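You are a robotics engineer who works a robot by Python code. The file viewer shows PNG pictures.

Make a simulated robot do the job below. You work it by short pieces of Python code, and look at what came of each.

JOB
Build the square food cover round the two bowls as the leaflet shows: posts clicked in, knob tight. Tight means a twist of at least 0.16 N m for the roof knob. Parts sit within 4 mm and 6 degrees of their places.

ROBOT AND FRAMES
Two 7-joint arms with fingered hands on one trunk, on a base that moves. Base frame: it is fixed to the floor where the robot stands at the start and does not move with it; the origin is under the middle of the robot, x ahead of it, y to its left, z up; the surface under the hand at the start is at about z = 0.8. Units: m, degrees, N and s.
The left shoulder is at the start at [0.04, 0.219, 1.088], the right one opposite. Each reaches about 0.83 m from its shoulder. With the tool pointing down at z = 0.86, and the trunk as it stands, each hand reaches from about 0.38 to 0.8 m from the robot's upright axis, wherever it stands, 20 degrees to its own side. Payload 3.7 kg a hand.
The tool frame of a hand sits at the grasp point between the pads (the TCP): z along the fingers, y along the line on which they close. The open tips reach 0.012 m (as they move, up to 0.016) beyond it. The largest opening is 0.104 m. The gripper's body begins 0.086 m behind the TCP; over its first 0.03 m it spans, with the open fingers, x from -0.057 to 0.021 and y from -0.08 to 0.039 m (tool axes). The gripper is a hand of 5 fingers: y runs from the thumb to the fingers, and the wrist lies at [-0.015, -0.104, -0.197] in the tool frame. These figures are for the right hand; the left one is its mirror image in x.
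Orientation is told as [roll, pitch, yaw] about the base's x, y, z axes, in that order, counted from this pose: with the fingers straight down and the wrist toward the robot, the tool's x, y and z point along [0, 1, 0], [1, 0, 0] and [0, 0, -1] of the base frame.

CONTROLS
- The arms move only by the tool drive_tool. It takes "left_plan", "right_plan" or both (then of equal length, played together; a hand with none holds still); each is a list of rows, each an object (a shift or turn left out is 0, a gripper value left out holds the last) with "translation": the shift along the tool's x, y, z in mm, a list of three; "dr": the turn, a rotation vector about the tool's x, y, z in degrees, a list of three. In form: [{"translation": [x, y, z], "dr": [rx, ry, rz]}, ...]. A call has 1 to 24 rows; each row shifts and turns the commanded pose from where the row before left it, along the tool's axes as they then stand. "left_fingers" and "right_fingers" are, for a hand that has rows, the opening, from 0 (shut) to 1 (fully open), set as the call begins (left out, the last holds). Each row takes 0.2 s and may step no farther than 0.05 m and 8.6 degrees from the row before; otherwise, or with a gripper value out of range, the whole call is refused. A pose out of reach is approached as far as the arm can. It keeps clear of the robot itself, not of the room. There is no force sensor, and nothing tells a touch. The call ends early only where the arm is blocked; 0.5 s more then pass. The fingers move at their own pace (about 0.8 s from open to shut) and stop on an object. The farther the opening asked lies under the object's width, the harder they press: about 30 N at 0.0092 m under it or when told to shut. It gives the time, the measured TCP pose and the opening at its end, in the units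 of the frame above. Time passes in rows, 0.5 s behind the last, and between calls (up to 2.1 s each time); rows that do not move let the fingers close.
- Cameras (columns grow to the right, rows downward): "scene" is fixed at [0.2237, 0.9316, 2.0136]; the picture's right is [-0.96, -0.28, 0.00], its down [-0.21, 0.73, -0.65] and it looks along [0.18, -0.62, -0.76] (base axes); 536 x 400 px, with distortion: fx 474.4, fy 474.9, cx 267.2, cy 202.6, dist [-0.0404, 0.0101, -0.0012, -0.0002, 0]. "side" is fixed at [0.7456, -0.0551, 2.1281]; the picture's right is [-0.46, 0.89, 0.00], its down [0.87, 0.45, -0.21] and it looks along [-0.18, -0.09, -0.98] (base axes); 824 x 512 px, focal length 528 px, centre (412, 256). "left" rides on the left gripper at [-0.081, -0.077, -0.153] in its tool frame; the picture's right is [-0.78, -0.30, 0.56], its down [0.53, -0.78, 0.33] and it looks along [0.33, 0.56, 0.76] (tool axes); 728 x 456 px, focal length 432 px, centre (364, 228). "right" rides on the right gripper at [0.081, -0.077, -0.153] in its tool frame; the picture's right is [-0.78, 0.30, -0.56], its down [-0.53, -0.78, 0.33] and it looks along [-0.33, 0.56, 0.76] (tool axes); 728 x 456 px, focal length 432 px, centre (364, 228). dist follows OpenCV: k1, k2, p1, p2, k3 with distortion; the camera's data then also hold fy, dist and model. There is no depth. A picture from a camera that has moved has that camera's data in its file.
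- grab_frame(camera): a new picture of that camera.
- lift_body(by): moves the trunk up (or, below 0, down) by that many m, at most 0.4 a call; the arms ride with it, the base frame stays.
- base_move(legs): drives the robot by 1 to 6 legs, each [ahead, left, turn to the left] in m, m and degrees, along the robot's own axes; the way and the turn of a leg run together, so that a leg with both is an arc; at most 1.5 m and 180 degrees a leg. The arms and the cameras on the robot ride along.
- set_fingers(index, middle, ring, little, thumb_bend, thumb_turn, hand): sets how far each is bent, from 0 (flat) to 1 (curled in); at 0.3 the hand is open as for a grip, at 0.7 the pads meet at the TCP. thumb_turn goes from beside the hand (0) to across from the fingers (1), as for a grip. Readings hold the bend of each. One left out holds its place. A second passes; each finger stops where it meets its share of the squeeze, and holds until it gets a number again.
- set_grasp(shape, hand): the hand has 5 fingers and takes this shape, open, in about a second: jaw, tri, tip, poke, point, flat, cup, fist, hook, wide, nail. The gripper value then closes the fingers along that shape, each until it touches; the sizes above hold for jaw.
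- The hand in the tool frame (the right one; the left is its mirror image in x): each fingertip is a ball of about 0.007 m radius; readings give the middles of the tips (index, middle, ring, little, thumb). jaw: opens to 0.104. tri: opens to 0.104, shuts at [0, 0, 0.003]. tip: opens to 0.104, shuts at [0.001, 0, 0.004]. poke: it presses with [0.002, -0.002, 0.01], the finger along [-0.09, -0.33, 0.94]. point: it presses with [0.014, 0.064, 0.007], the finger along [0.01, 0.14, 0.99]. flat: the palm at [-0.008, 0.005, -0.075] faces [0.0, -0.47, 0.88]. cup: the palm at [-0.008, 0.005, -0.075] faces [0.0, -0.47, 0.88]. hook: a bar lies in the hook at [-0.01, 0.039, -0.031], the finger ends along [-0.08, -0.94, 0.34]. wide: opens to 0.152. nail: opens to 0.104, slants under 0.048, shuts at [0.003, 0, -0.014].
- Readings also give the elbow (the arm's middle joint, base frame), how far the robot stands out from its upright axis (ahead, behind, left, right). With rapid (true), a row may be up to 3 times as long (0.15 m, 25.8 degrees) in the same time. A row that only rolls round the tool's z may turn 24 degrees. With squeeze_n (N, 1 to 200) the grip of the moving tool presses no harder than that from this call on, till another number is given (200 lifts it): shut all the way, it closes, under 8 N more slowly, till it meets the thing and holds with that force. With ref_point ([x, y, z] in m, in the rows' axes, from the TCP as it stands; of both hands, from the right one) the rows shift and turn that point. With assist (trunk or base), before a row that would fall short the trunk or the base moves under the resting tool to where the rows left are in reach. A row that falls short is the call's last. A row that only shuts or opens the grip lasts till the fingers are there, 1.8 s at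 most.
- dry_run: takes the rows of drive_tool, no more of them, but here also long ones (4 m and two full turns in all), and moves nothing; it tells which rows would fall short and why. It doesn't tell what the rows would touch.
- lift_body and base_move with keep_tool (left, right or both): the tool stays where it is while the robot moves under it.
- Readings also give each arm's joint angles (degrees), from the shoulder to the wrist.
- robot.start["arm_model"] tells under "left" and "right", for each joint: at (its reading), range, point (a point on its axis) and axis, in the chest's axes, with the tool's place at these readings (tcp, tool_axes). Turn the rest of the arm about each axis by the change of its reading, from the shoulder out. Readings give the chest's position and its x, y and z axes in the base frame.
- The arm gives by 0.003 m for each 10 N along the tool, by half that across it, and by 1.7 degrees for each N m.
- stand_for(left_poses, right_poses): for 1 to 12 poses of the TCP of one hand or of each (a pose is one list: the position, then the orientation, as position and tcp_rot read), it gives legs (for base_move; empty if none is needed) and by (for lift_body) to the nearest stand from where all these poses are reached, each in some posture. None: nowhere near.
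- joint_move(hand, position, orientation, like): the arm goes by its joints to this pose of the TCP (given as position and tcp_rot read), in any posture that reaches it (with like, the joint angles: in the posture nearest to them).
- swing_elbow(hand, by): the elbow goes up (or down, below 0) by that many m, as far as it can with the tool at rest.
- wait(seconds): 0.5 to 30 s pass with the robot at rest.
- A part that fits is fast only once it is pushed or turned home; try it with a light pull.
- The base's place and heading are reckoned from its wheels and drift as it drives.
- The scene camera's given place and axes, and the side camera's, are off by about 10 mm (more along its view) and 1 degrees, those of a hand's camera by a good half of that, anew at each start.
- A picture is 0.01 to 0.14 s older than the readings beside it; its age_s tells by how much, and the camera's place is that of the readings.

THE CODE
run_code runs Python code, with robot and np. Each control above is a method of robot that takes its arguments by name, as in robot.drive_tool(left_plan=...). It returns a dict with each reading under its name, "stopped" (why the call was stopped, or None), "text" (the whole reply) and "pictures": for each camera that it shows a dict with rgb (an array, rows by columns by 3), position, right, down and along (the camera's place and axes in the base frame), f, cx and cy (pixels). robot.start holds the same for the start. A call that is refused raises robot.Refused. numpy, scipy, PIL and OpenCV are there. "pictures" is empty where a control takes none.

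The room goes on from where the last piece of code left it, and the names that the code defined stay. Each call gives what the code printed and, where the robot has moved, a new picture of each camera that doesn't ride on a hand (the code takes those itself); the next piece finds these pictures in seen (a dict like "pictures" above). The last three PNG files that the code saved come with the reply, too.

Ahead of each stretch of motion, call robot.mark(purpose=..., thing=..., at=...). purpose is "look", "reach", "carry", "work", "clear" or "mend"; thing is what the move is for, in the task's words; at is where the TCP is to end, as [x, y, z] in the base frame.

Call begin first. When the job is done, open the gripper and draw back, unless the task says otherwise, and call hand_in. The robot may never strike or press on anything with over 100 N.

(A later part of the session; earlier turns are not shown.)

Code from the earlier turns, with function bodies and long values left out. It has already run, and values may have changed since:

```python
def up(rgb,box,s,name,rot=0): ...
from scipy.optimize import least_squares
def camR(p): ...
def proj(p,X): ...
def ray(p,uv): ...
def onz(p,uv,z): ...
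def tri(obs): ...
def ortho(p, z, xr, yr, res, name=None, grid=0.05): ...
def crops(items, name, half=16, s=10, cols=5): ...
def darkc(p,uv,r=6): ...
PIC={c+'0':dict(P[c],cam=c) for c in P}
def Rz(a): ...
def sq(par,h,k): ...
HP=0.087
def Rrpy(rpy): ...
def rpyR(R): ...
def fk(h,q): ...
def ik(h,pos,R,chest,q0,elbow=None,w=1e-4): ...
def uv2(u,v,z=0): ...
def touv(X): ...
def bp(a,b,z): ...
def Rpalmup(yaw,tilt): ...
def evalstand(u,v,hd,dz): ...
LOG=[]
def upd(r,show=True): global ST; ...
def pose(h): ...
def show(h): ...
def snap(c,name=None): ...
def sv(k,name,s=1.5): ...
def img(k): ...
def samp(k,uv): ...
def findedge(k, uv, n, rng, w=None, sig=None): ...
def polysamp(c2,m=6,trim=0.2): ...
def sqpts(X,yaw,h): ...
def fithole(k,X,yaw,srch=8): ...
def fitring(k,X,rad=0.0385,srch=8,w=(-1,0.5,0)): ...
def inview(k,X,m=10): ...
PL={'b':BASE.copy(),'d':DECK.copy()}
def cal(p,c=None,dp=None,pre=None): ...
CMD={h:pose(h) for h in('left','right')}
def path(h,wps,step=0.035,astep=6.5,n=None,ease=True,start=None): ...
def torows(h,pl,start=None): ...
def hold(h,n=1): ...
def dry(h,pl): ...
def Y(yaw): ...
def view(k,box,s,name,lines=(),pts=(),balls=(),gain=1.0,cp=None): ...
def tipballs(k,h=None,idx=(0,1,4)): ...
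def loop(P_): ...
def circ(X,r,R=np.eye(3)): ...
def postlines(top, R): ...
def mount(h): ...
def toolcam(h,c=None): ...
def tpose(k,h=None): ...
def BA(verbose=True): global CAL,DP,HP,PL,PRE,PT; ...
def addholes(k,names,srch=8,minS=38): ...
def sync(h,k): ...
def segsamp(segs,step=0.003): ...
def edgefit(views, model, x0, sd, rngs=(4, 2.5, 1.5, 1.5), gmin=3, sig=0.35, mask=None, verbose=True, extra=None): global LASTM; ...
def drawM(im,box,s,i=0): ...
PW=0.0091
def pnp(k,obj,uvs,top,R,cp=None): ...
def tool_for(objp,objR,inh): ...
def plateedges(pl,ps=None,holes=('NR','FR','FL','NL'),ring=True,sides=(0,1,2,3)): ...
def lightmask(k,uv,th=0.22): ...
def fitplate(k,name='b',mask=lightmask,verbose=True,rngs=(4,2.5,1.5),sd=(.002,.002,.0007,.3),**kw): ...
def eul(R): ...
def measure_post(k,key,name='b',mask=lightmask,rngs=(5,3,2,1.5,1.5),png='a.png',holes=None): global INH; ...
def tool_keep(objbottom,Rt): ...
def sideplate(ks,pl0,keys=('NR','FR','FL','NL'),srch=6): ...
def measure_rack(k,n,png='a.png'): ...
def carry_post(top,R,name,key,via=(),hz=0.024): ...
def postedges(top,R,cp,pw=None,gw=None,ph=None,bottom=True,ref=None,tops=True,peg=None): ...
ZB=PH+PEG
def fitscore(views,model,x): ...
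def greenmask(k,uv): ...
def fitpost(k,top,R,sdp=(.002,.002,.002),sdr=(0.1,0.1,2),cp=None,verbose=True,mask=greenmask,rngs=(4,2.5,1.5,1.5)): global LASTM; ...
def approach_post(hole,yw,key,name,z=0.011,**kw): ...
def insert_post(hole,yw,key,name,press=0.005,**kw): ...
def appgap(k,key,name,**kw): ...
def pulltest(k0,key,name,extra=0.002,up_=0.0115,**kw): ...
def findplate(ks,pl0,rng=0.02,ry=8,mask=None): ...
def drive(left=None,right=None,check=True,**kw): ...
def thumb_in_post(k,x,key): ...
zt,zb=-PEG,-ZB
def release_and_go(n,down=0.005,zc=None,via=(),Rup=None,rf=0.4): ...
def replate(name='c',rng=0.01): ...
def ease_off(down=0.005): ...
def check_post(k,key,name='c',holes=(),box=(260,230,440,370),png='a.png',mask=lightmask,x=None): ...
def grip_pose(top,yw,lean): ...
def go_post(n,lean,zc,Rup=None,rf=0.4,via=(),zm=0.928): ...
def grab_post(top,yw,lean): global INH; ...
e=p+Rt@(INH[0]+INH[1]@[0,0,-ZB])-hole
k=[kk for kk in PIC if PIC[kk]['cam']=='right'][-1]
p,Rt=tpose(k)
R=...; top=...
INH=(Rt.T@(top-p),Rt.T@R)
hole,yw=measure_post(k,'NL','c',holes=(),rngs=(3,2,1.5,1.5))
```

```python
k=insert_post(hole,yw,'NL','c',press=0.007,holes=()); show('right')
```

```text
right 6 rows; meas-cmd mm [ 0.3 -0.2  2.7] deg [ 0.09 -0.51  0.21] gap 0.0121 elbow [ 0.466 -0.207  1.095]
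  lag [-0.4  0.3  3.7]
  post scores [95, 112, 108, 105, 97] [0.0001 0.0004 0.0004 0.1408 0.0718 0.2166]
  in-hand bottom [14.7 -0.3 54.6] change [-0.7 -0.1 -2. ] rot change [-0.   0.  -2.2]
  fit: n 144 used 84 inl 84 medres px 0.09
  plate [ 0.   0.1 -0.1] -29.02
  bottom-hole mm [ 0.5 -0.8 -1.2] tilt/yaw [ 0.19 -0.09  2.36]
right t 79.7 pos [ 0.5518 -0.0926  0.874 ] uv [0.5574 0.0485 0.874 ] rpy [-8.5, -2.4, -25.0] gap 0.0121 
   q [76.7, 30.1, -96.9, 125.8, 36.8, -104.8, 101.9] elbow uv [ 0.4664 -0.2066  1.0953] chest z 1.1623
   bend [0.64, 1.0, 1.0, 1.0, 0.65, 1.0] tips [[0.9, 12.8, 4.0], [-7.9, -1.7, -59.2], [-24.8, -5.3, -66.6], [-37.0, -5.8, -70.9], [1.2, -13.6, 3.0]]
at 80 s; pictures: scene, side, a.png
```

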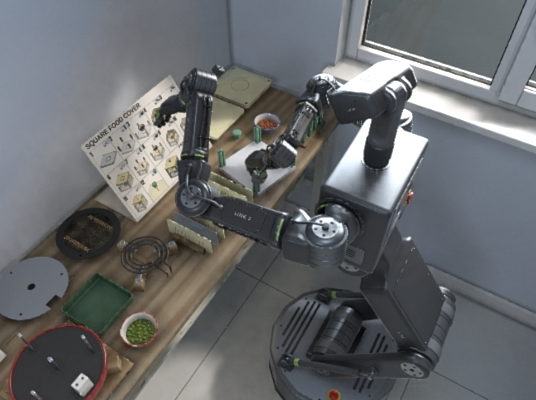

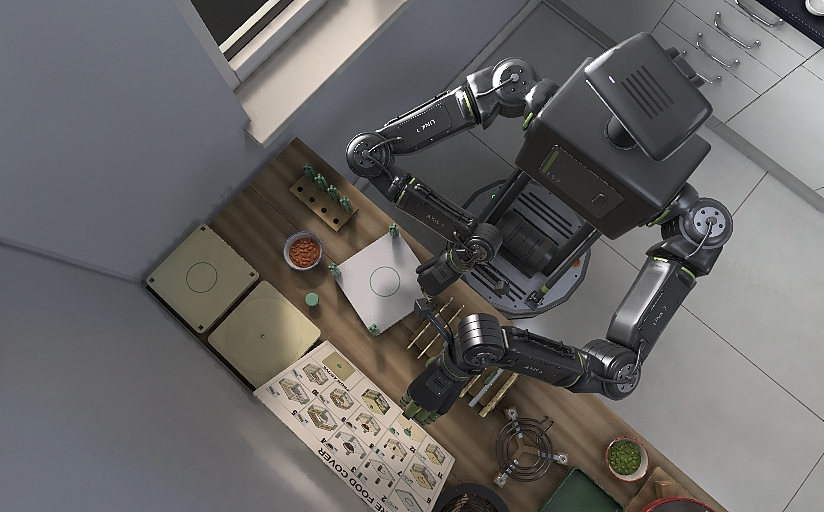

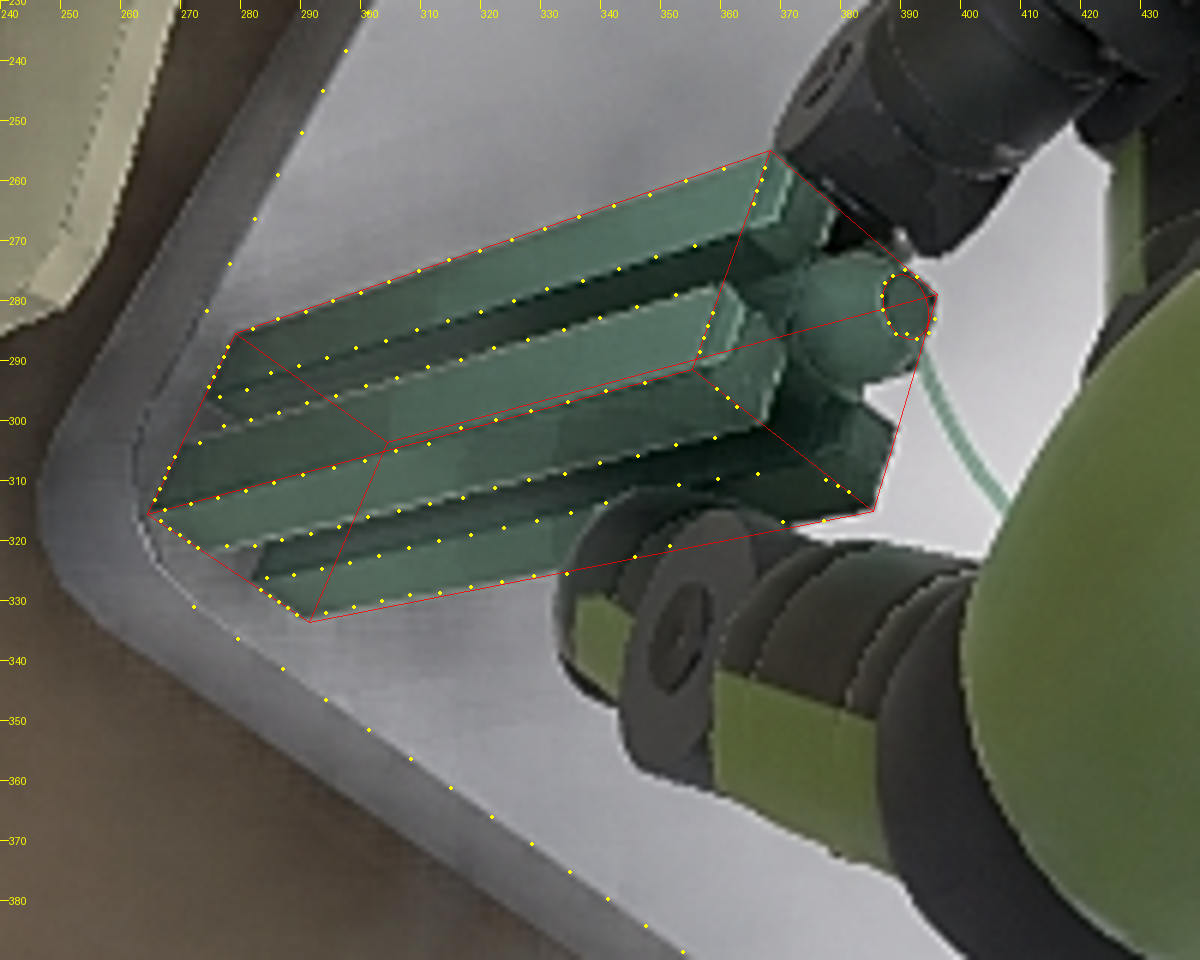

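```python
def appgap(k,key,name,**kw):
    p,Rt=tpose(k); cp=cal(PIC[k])
    pl=fitplate(k,name,verbose=False,rngs=(6,3,1.5),**kw); hole=sq(pl,HP,key)
    top,R,cv=fitpost(k,hole+[0,0,ZB],Rz(pl[3]),sdp=(.001,.001,.002),sdr=(1,1,2),verbose=False); b=top+R@[0,0,-ZB]
    d=b-cp['position']; X=cp['position']+d*(hole[2]-cp['position'][2])/d[2]
    h=d[:2]/np.linalg.norm(d[:2]); e=(X-hole)[:2]
    return round(float(e@h/np.linalg.norm(d[:2])*-d[2]*1000),2),round(float(np.cross(np.r_[h,0],np.r_[e,0])[2]*1000),2),round(float(b[2]*1000),1),eul(Rz(-pl[3])@R),(pl[:2]-PL[name][:2]).round(4)*1000
kk=pulltest(k,'NL','c',extra=0.0015,up_=0.012,holes=()); show('right')
```

```text
right 5 rows; meas-cmd mm [-0.3 -1.  -0.9] deg [ 0.22 -0.24  0.21] gap 0.012 elbow [ 0.462 -0.207  1.096]
  hand rose mm [-0.2 -0.9  4.5] lag [-0.5 -0.7 -2.3]
  apparent gap, side, post z, plate shift: before (0.16, 0.24, 818.8, array([ 0.18, -0.09,  2.38]), array([0. , 0.1])) after (1.41, 0.11, 822.1, array([0.69, 1.01, 2.29]), array([ 1.2, -1.3]))
right t 80.9 pos [ 0.5512 -0.0934  0.8809] uv [0.557  0.0476 0.8809] rpy [-8.5, -2.1, -25.0] gap 0.012 
   q [77.1, 30.4, -96.1, 126.5, 37.8, -105.5, 101.5] elbow uv [ 0.4621 -0.2068  1.0962] chest z 1.1623
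   bend [0.64, 1.0, 1.0, 1.0, 0.66, 1.0] tips [[1.4, 13.8, 4.0], [-7.9, -1.7, -59.2], [-24.8, -5.3, -66.6], [-37.0, -5.8, -70.9], [1.2, -13.6, 3.0]]
at 81 s; pictures: scene, side, b.png
```

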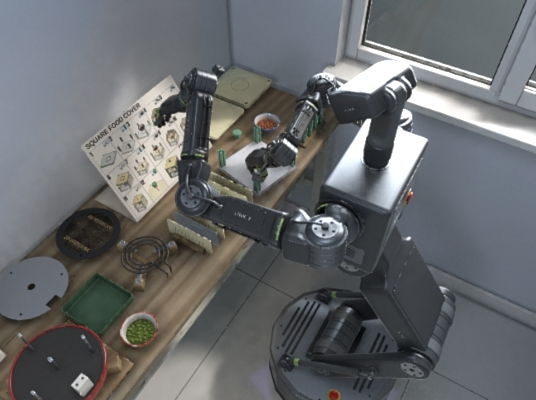

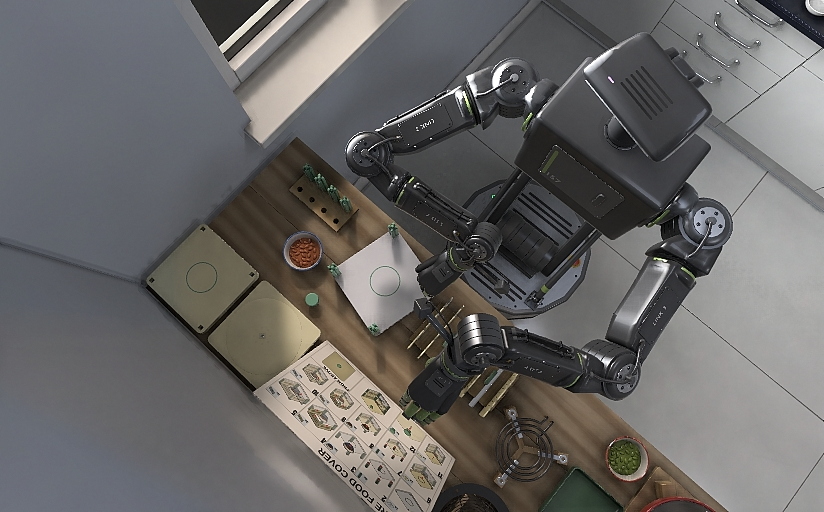

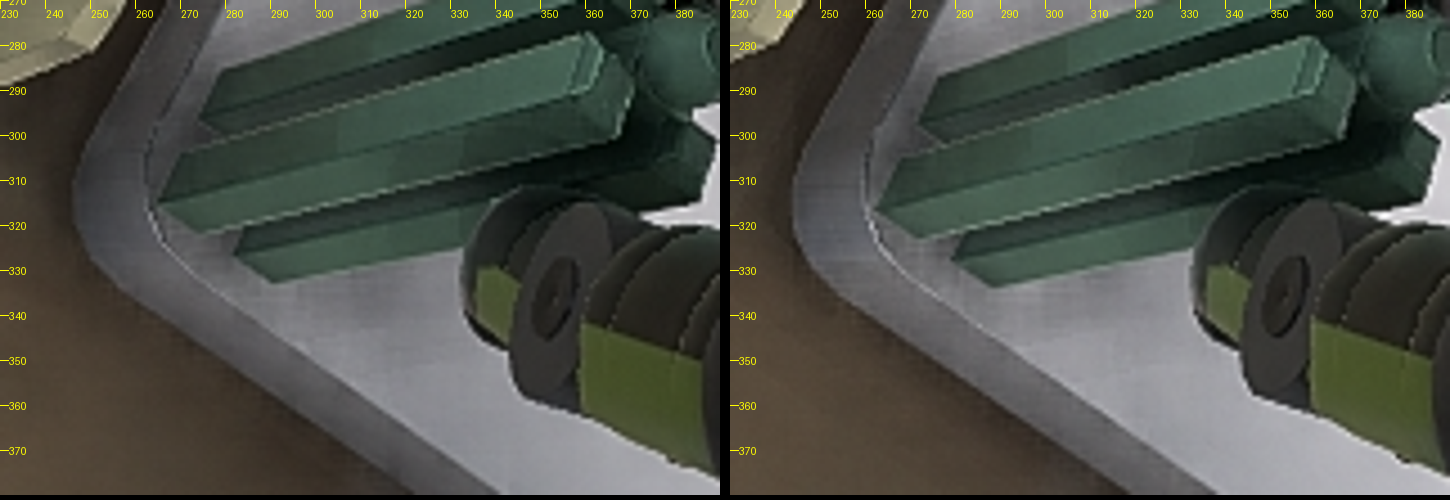

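```python
def fitrim(keys,x0,w=(-1,0,1),sd=(.01,.01,.01,.005),rngs=(8,4,2.5),thr=18,verbose=True,R=np.eye(3)):
    x=np.array(x0,float); x0=x.copy(); a=np.linspace(0,2*np.pi,80,endpoint=False); E=np.c_[np.cos(a),np.sin(a),0*a]; w=np.array(w,float)
    cps={k:cal(PIC[k]) for k in keys}; f=lambda x:x[:3]+x[3]*E@R.T
    for rg in rngs:
        M={}
        for k in keys:
            U=proj(cps[k],f(x)); T=np.roll(U,-1,0)-np.roll(U,1,0); N=np.c_[T[:,1],-T[:,0]]; N/=np.linalg.norm(N,axis=1)[:,None]
            t=np.arange(-rg,rg+.01,0.25); V=samp(k,U[:,None]+t[None,:,None]*N[:,None])@w
            m=np.clip(V-(0.5*V.max(1)+0.5*np.median(V,1))[:,None],0,None)+1e-9; d=(m*t).sum(1)/m.sum(1); H,W=img(k).shape[:2]
            ok=(V.max(1)>thr)&(U[:,0]>3)&(U[:,0]<W-3)&(U[:,1]>3)&(U[:,1]<H-3)
            M[k]=(U+d[:,None]*N,N,ok)
        s=least_squares(lambda x:np.concatenate([(x-x0)/sd]+[((proj(cps[k],f(x))-M[k][0])*M[k][1]).sum(1)[M[k][2]]/0.4 for k in keys]),x,loss='soft_l1'); x=s.x
    if verbose: print('rim',x,'med res',np.median(np.abs(s.fun[4:]))*0.4,[int(M[k][2].sum()) for k in keys])
    return x
BB=fitrim(['right0','rightA','rightB','rightC','rightD','right10'],[0.613,-0.424,0.847,0.047]); print(touv(BB[:3]))
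view('right10',(270,100,430,270),7,'a.png',lines=[circ(BB[:3],BB[3]),circ(np.r_[BB[:2],0.803],0.03),circ(np.r_[BB[:2],BB[2]-0.015],0.045)],gain=1.4)
ksc=snap('scene'); view(ksc,(245,105,290,145),22,'b.png',lines=[circ(BB[:3],BB[3]),circ(np.r_[BB[:2],0.803],0.03)],gain=1.3)
```

```text
rim [ 0.6153 -0.4199  0.8406  0.0484] med res 0.08534484557364584 [80, 79, 80, 80, 80, 53]
[ 0.7009 -0.2525  0.8406]
at 81 s; pictures: a.png, b.png
```

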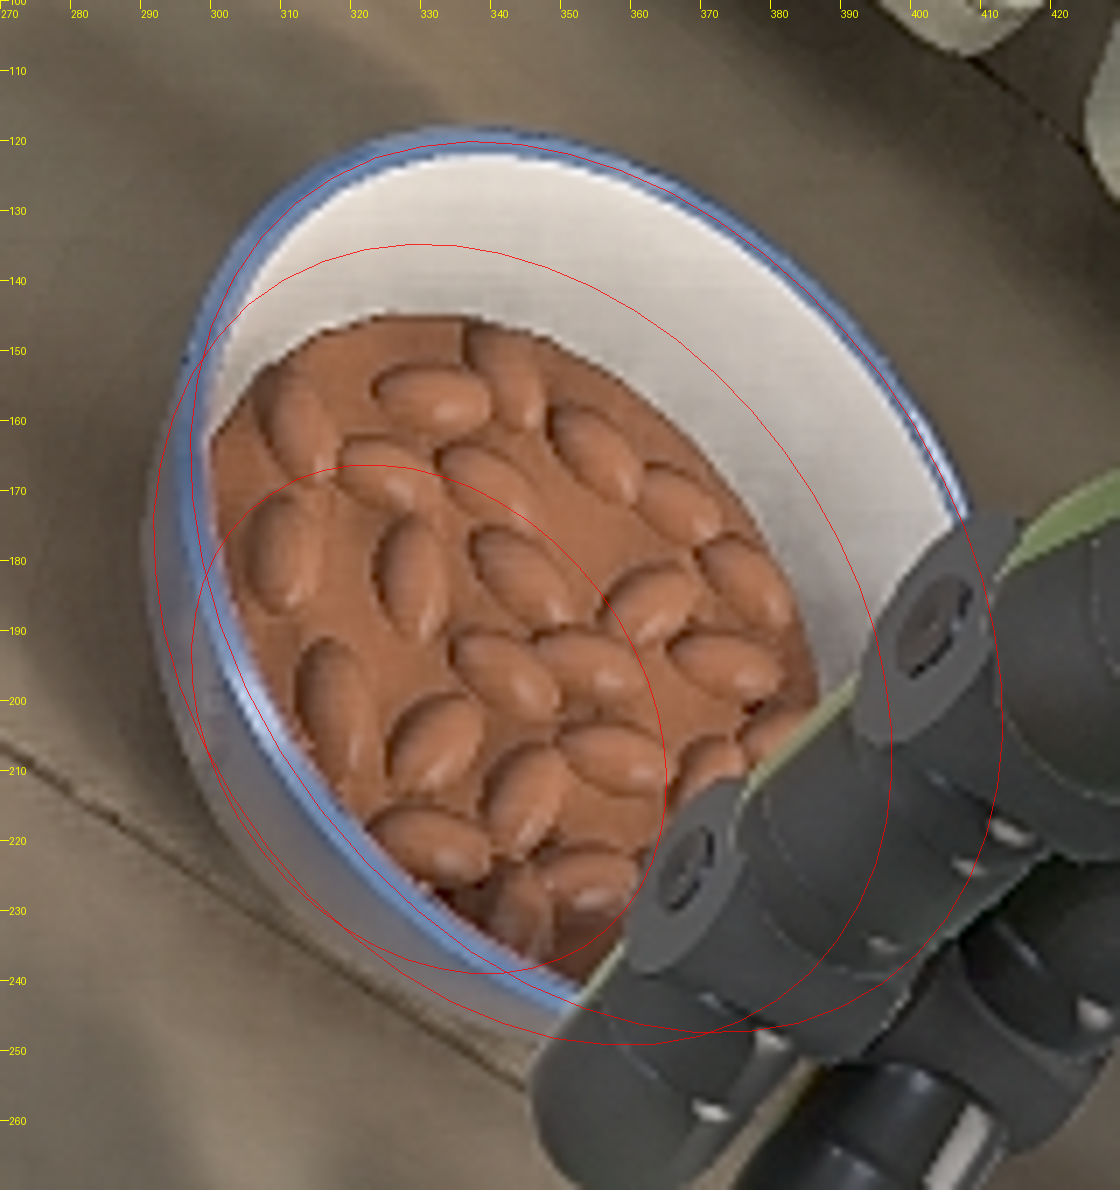

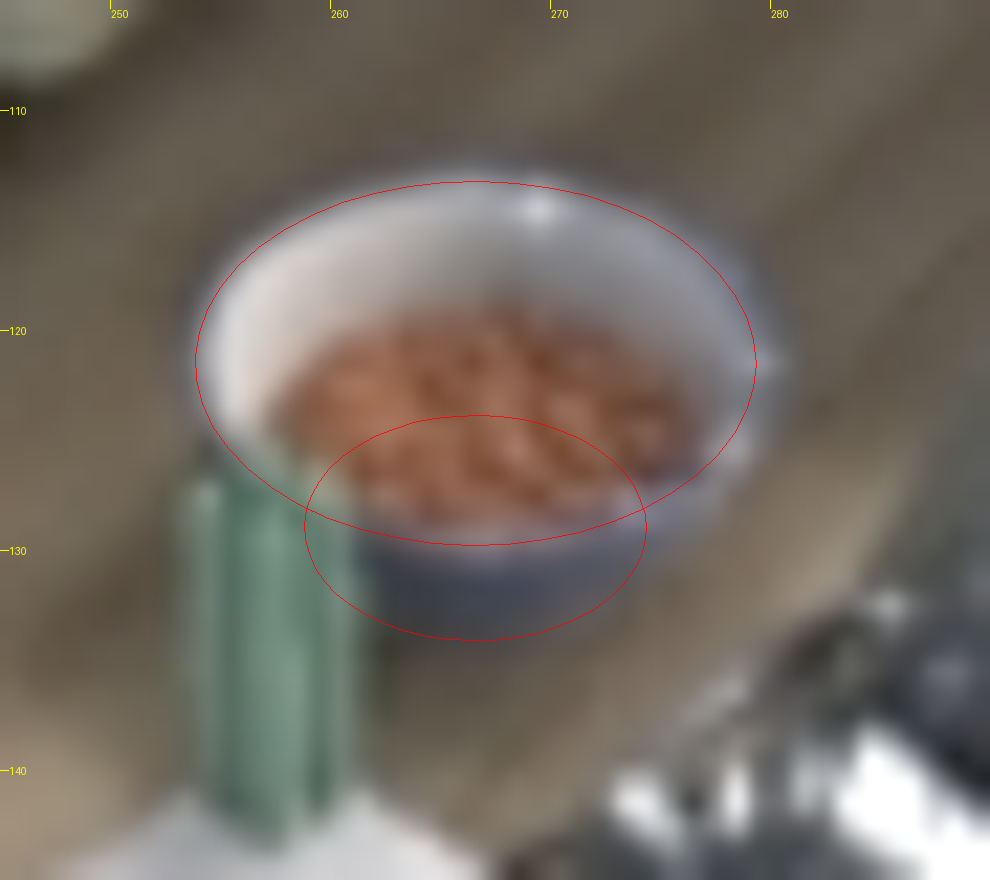

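```python
p1,R1=CMD['right']
drive(right=[(p1-[0,0,z],R1) for z in (0.004,0.0065)])
p,R=CMD['right']; Rb=Y(-20); BOFF=np.array([-0.0055,0,0])
gb=np.r_[BB[:2],0.831]-Rb@BOFF
robot.mark(purpose='clear',thing='post',at=list(p+[0,0,0.045]))
robot.mark(purpose='reach',thing='blue bowl',at=list(gb))
drive(right=hold('right',1)+path('right',[(p+[0,0,0.045],R),(uv2(0.62,-0.09,0.935),Y(-22)),(np.r_[gb[:2],0.915],Rb)],step=0.036),rf=0.4)
upd(robot.set_grasp(shape='wide',hand='right')); show('right')
k=snap('right'); replate()
x=fitrim([k],BB,sd=(.003,.003,.0003,.0002)); p,Rt=tpose(k); print(Rt.T@(x[:3]-p)*1000)
view(k,(0,0,728,456),1.8,'a.png',lines=[circ(x[:3],x[3])],balls=tipballs(k,idx=range(5)))
```

```text
right 2 rows; meas-cmd mm [-0.9  0.8  0.4] deg [ 0.08 -0.29  0.11] gap 0.0121 elbow [ 0.466 -0.207  1.097]
right 13 rows; meas-cmd mm [-1.3  1.2  0.6] deg [0.  0.  0.2] gap 0.0417 elbow [ 0.321 -0.355  1.151]
right t 86.4 pos [ 0.6157 -0.4133  0.9154] uv [ 0.6996 -0.246   0.9154] rpy [0.0, 0.0, -19.9] gap 0.1498 
   q [79.6, 69.2, -86.9, 93.9, 63.0, -52.9, 39.5] elbow uv [ 0.3207 -0.3549  1.1511] chest z 1.1692
   bend [0.16, 0.17, 0.16, 0.12, 0.0, 1.0] tips [[6.2, 81.5, -12.8], [-11.8, 81.1, -11.8], [-29.2, 80.0, -14.4], [-46.2, 69.5, -29.0], [0.4, -83.0, -14.2]]
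plate now [  0.5884  -0.2044   0.82   -28.6797] moved [-0.6  0.1  0.   0.5]
rim [ 0.6153 -0.4196  0.8406  0.0484] med res 0.15740087902509803 [80]
[-6.3936  1.3314 74.8597]
at 86 s; pictures: scene, side, a.png
```

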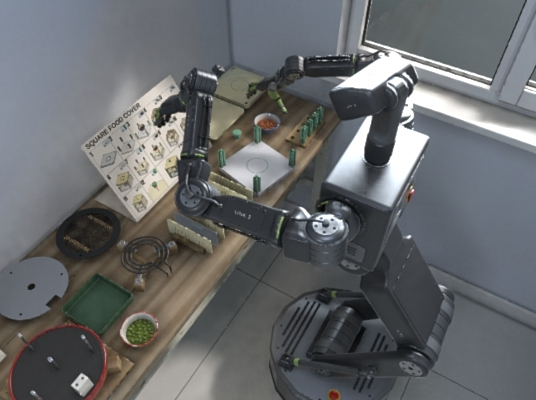

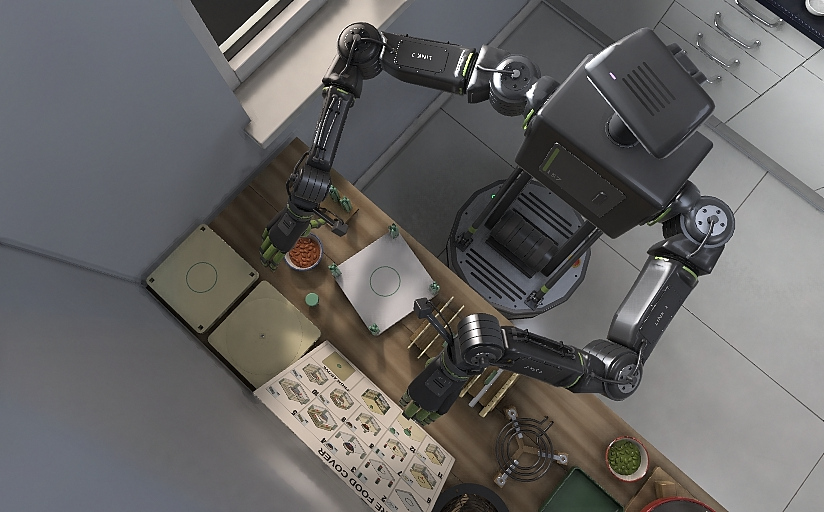

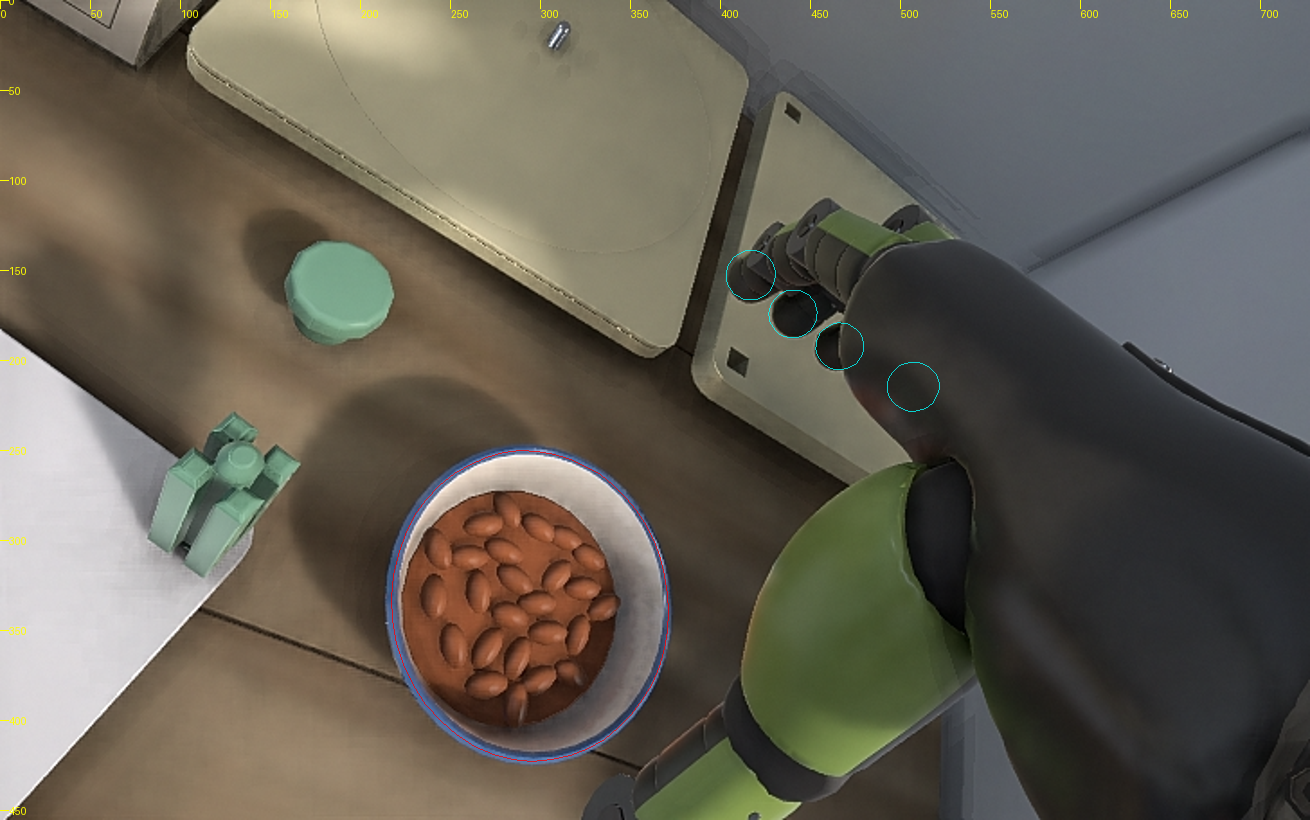

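```python
sync('right',k); gb=np.r_[x[:2],0.831]-Rb@BOFF
drive(right=path('right',[(gb,Rb)],step=0.025),rf=0.83); show('right')
k=snap('right'); x=fitrim([k],x,sd=(.003,.003,.0003,.0002),rngs=(5,3,2.5)); p,Rt=tpose(k); o=Rt.T@(x[:3]-p); print(o*1000)
CMD['right']=(p,Rt); d=np.array([o[0]-BOFF[0],o[1],0])
drive(right=[(p+Rt@d,Rt)]*3,rf=0.55,squeeze_n=14); show('right')
k=snap('right'); x2=fitrim([k],x,sd=(.003,.003,.0003,.0002),rngs=(5,3,2.5)); p,Rt=tpose(k); o=Rt.T@(x2[:3]-p); print(o*1000,x2-x)
view(k,(0,0,728,456),1.8,'a.png',lines=[circ(x2[:3],x2[3])],balls=tipballs(k,idx=range(5)))
```

```text
right 5 rows; meas-cmd mm [-1.1 -0.8 -1.6] deg [ 0.  -0.   0.2] gap 0.1263 elbow [ 0.332 -0.348  1.12 ]
right t 87.9 pos [ 0.616  -0.4152  0.8294] uv [ 0.7003 -0.2477  0.8294] rpy [0.0, 0.0, -19.8] gap 0.1263 
   q [69.6, 65.6, -88.7, 88.2, 55.5, -42.2, 44.5] elbow uv [ 0.3318 -0.3479  1.1202] chest z 1.1692
   bend [0.25, 0.24, 0.22, 0.16, 0.0, 1.0] tips [[6.4, 68.5, -4.2], [-11.4, 69.6, -3.2], [-27.3, 70.8, -5.9], [-42.6, 67.3, -27.0], [-0.6, -68.1, -4.0]]
numpy/_core/fromnumeric.py:3860: RuntimeWarning: Mean of empty slice.
  return _methods._mean(a, axis=axis, dtype=dtype,
numpy/_core/_methods.py:144: RuntimeWarning: invalid value encountered in scalar divide
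  ret = ret.dtype.type(ret / rcount)
rim [ 0.6153 -0.4196  0.8406  0.0484] med res nan [0]
[ -4.4194   0.9839 -10.0078]
right 3 rows; meas-cmd mm [ 2.3  0.5 -1.8] deg [-0.08  0.04 -0.1 ] gap 0.0885 elbow [ 0.331 -0.344  1.12 ]
right t 89.0 pos [ 0.6194 -0.4139  0.8288] uv [ 0.7033 -0.2456  0.8288] rpy [0.0, 0.0, -19.9] gap 0.0885 
   q [69.8, 65.2, -88.6, 87.7, 55.7, -42.3, 44.2] elbow uv [ 0.3306 -0.3438  1.1202] chest z 1.1692
   bend [0.38, 0.37, 0.37, 0.38, 0.36, 0.98] tips [[6.5, 48.9, 4.7], [-10.5, 49.0, 4.3], [-27.0, 50.4, 0.2], [-43.0, 50.4, -15.6], [-0.1, -47.9, 4.5]]
rim [ 0.6153 -0.4196  0.8406  0.0484] med res 0.0005668618174547294 [1]
[-5.91   -3.2296 -9.9235] [ 0.0001  0.     -0.     -0.    ]
at 89 s; pictures: scene, side, a.png
```

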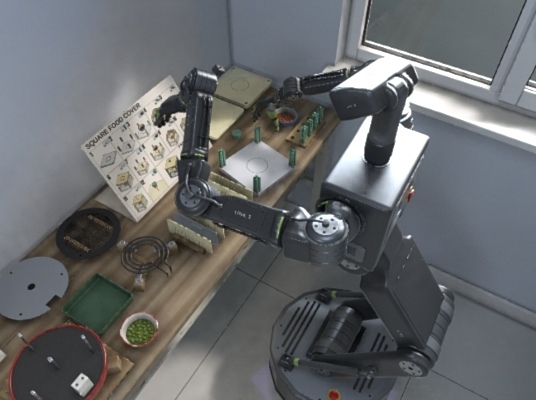

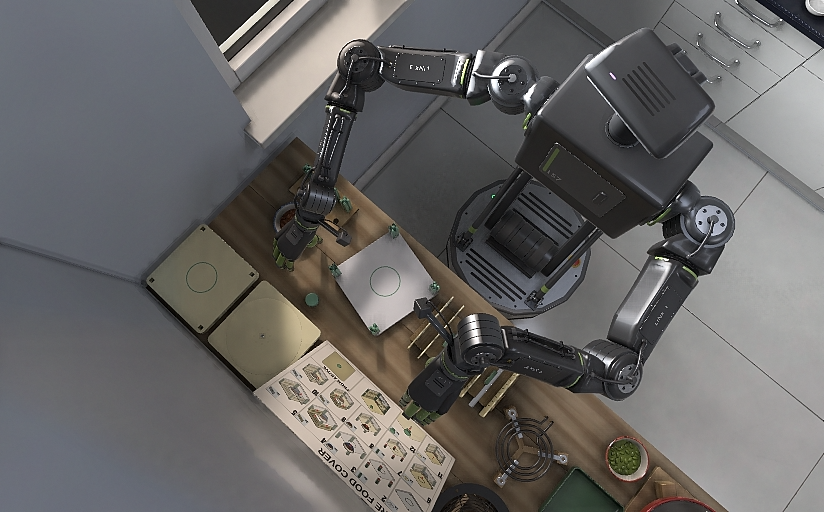

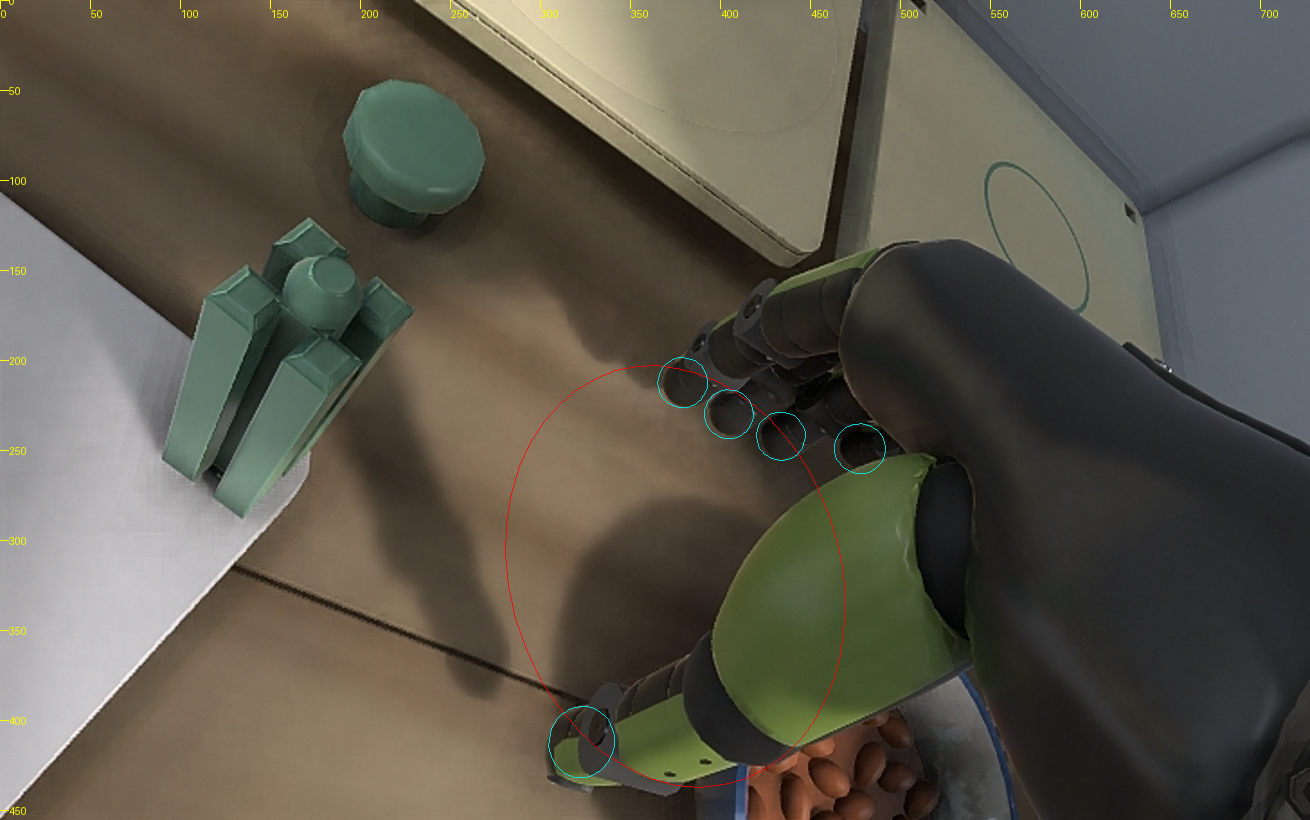

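```python
rk=[kk for kk in PIC if PIC[kk]['cam']=='right'][-3:]; print(rk)
sv(rk[1],'a.png',1.8)
ks=snap('side'); ksc=snap('scene'); view(ks,(250,150,370,280),9,'b.png',gain=1.6); view(ksc,(230,60,340,160),11,'c.png',gain=1.4)
for l in LOG[-12:]:
    if 'right_position' in l: print(l['clock'],l['right_position'],l['right_finger_gap'],l['right_bend'],l['chest position'])
```

```text
['right63', 'right65', 'right66']
81.6 [0.5506, -0.0916, 0.8757] 0.0121 [0.64, 1.0, 1.0, 1.0, 0.65, 1.0] [0.1825, 0.107, 1.167]
85.5 [0.6159, -0.4135, 0.9156] 0.0417 [0.54, 0.93, 0.95, 0.96, 0.54, 1.0] [0.182, 0.1064, 1.1692]
86.4 [0.6157, -0.4133, 0.9154] 0.1498 [0.16, 0.17, 0.16, 0.12, 0.0, 1.0] [0.182, 0.1065, 1.1692]
87.9 [0.616, -0.4152, 0.8294] 0.1263 [0.25, 0.24, 0.22, 0.16, 0.0, 1.0] [0.1821, 0.1065, 1.1692]
89.0 [0.6194, -0.4139, 0.8288] 0.0885 [0.38, 0.37, 0.37, 0.38, 0.36, 0.98] [0.1821, 0.1065, 1.1692]
at 89 s; pictures: a.png, b.png, c.png
```

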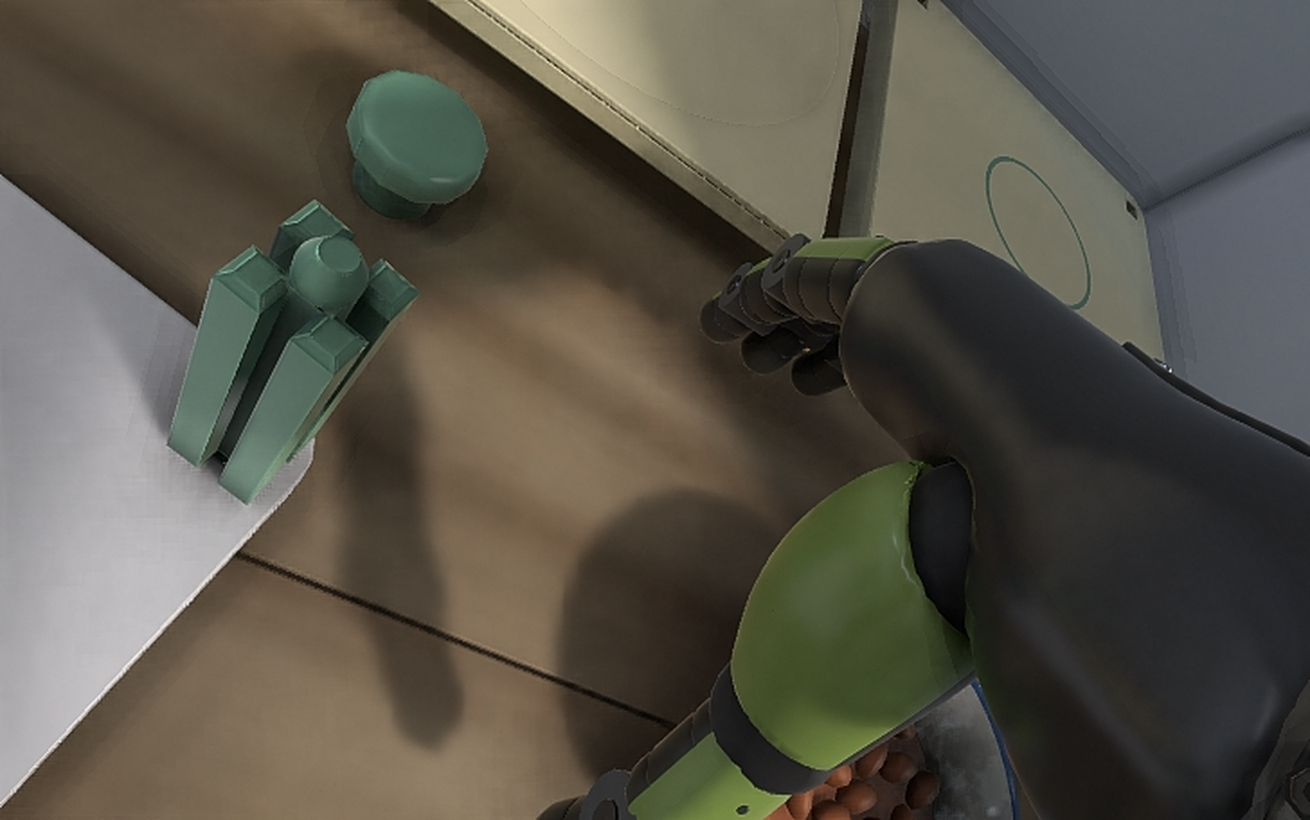

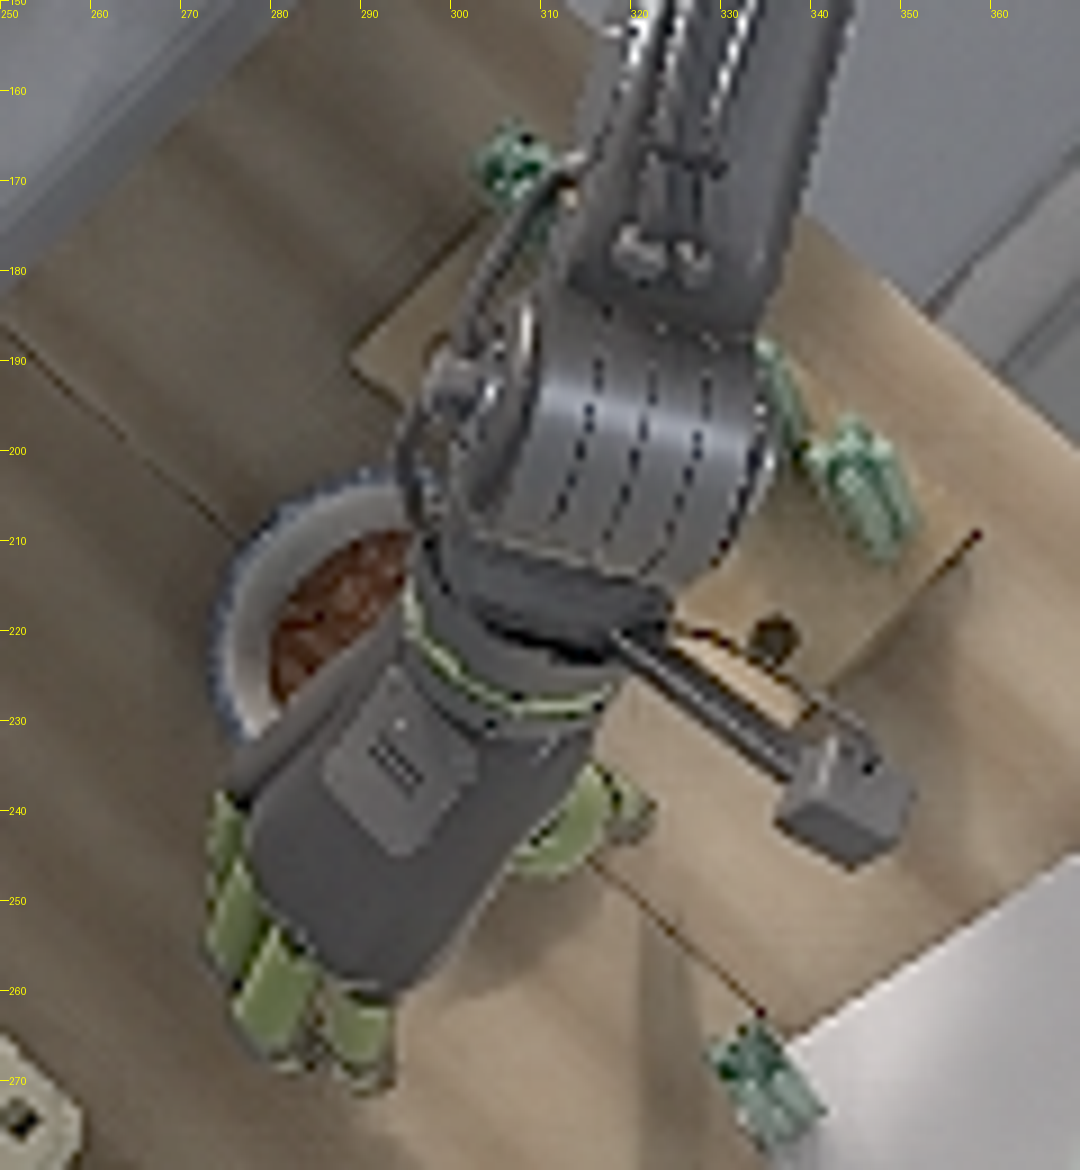

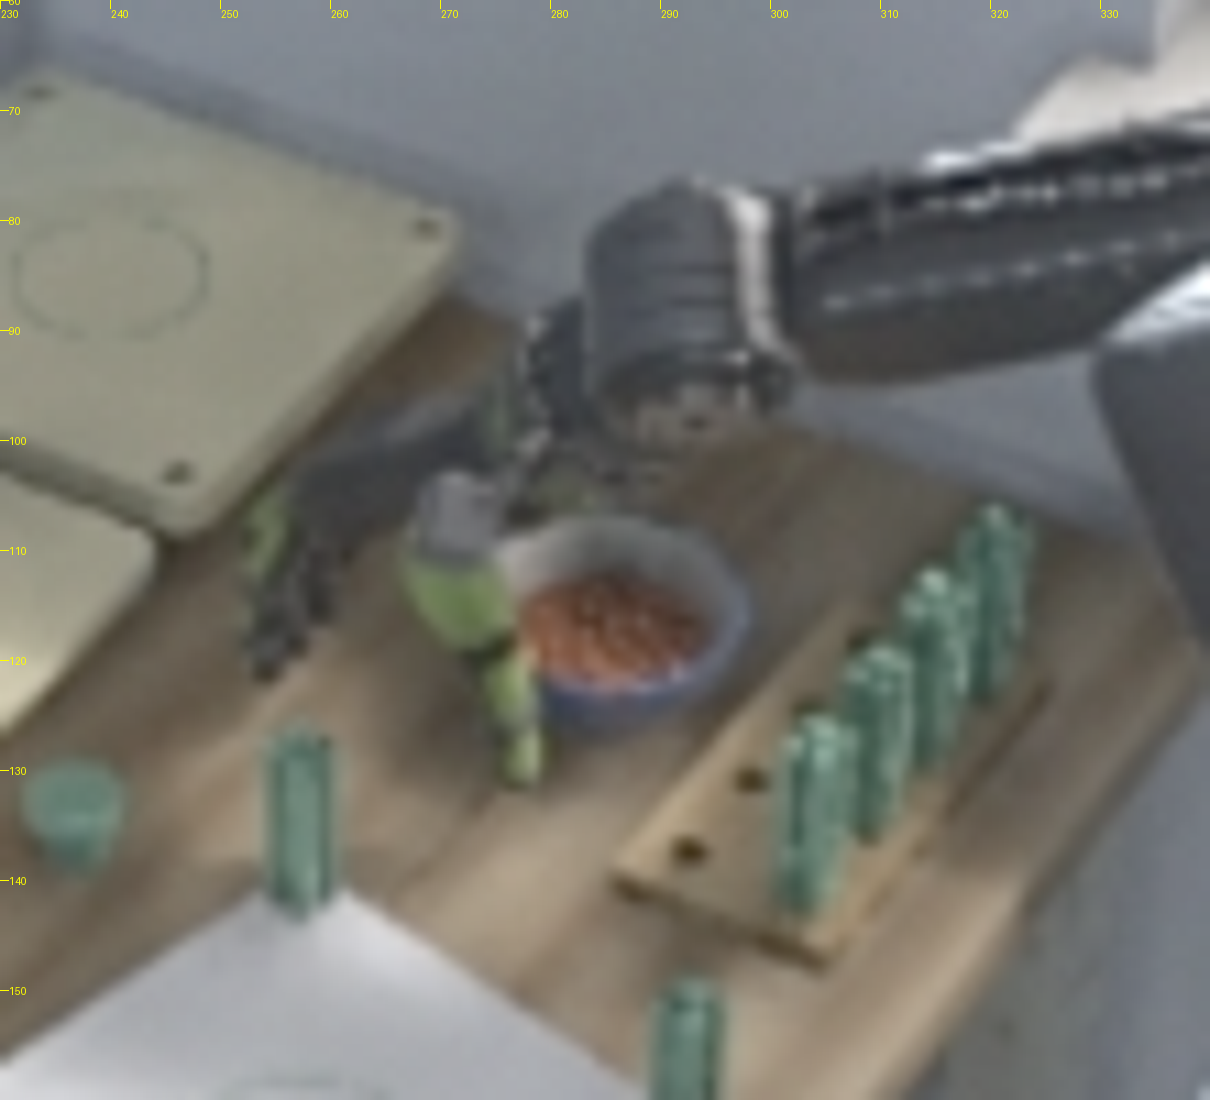

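```python
g=onz(cal(PIC[ks]),(293,222),0.8406); print(g, onz(cal(PIC[ksc]),(285.3,115),0.8406))
B2=fitrim([ks,ksc,rk[2]],np.r_[g,0.0484],sd=(.005,.005,.0002,.0001),rngs=(4,2.5,2),thr=8); print(touv(B2[:3]))
sync('right',rk[2]); p,R=CMD['right']; Rb=Y(-50); gb=np.r_[B2[:2],0.831]-Rb@BOFF
robot.mark(purpose='mend',thing='blue bowl',at=list(gb))
drive(right=path('right',[(p+[0,0,0.045],R),(np.r_[gb[:2],0.895],Rb)],step=0.03),rf=0.83); show('right')
k=snap('right'); x=fitrim([k],B2,sd=(.005,.005,.0003,.0002)); p,Rt=tpose(k); print(Rt.T@(x[:3]-p)*1000)
view(k,(0,0,728,456),1.8,'a.png',lines=[circ(x[:3],x[3])],balls=tipballs(k,idx=range(5)))
```

```text
[ 0.5608 -0.4787  0.8406] [ 0.5567 -0.4763  0.8406]
rim [ 0.5599 -0.4785  0.8407  0.0487] med res 0.31889213309178494 [8, 23, 14]
[ 0.6619 -0.3231  0.8407]
right 8 rows; meas-cmd mm [-0.5  0.4 -0.4] deg [-0.02 -0.28  0.  ] gap 0.1261 elbow [ 0.294 -0.365  1.142]
right t 91.0 pos [ 0.5636 -0.4746  0.8946] uv [ 0.6645 -0.3184  0.8946] rpy [0.2, -0.2, -50.0] gap 0.1261 
   q [76.0, 73.9, -86.7, 96.9, 49.4, -63.9, 70.8] elbow uv [ 0.294  -0.3654  1.1423] chest z 1.1692
   bend [0.25, 0.24, 0.22, 0.16, 0.0, 1.0] tips [[5.7, 69.2, -3.7], [-11.4, 70.3, -3.2], [-28.1, 71.2, -6.0], [-42.8, 66.6, -26.6], [0.6, -71.4, -4.3]]
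rim [ 0.5591 -0.4777  0.8406  0.0481] med res 0.25903641654880377 [80]
[-5.993  -0.5064 53.0723]
at 91 s; pictures: scene, side, a.png
```

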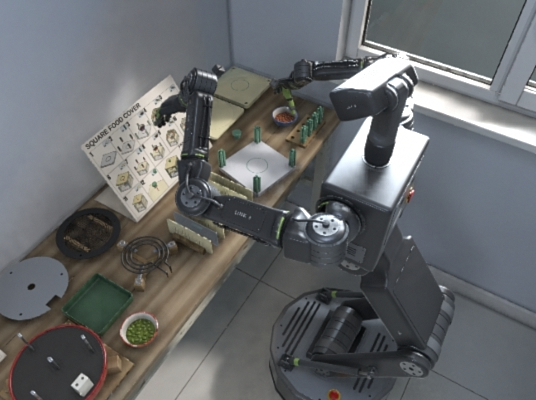

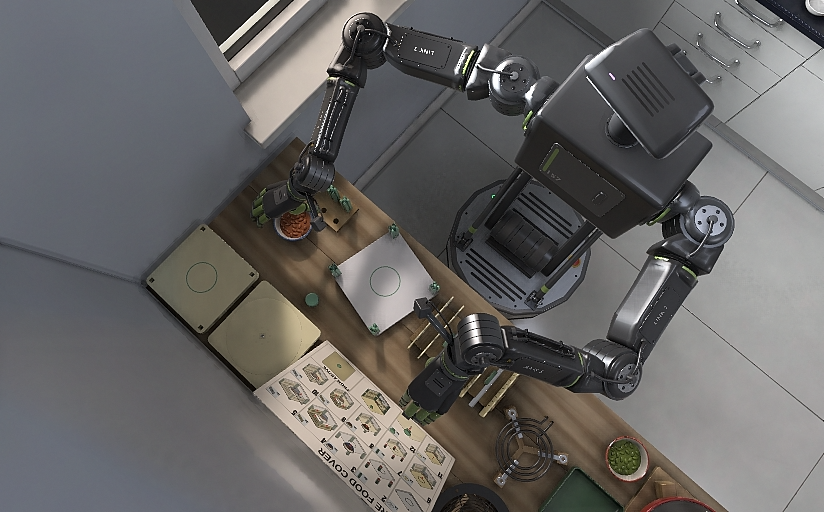

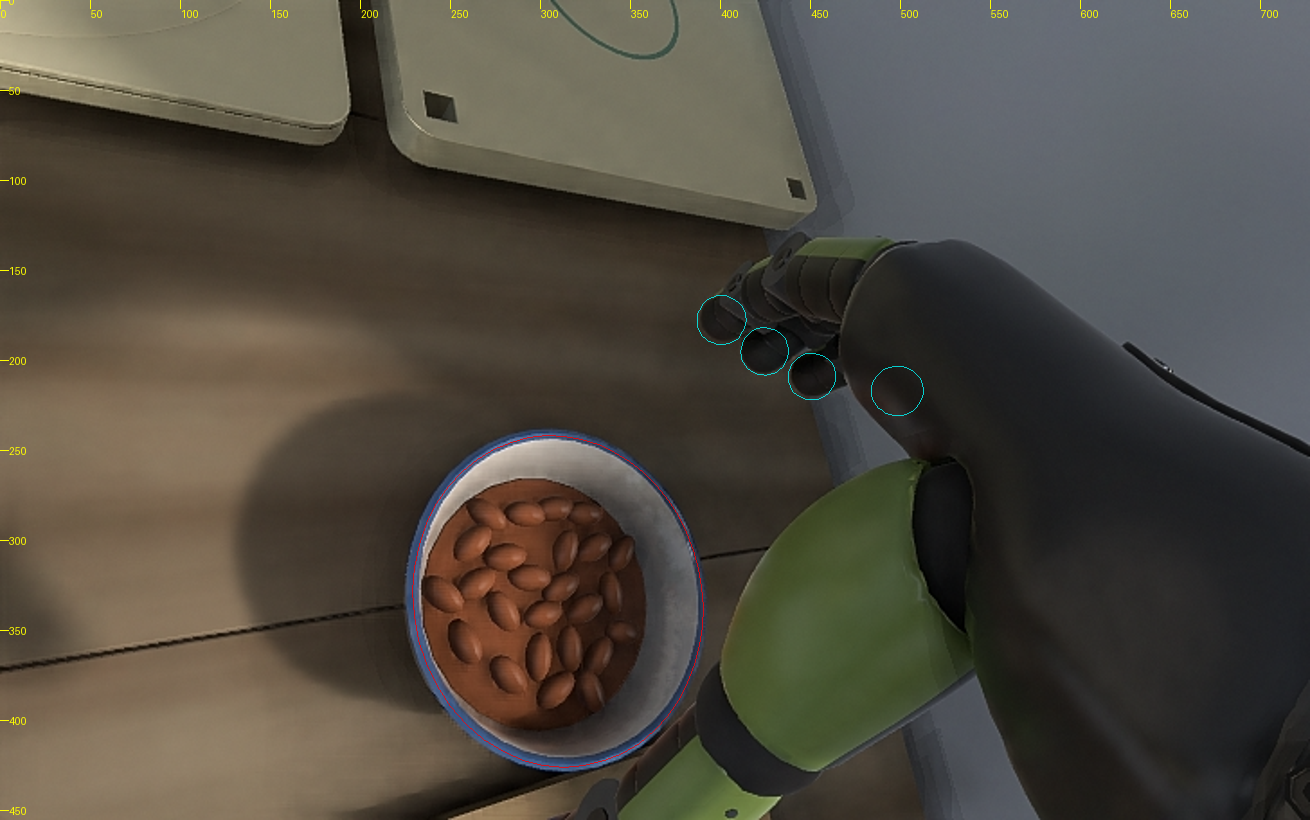

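```python
sync('right',k); gb=np.r_[x[:2],0.832]-Rb@BOFF
drive(right=path('right',[(gb,Rb)],step=0.014)); 
k=snap('right'); x1=fitrim([k],x,sd=(.003,.003,.0003,.0002),rngs=(5,3,2.5)); p,Rt=tpose(k); o=Rt.T@(x1[:3]-p); print(o*1000)
view(k,(0,0,728,456),1.8,'a.png',lines=[circ(x1[:3],x1[3])],balls=tipballs(k,idx=range(5)))
```

```text
right 6 rows; meas-cmd mm [-0.3 -1.2  0.1] deg [-0.05  0.22  0.  ] gap 0.1262 elbow [ 0.304 -0.359  1.124]
rim [ 0.5599 -0.4777  0.8405  0.048 ] med res 0.31081194777820126 [51]
[-4.5661  0.2139 -9.3605]
at 93 s; pictures: scene, side, a.png
```

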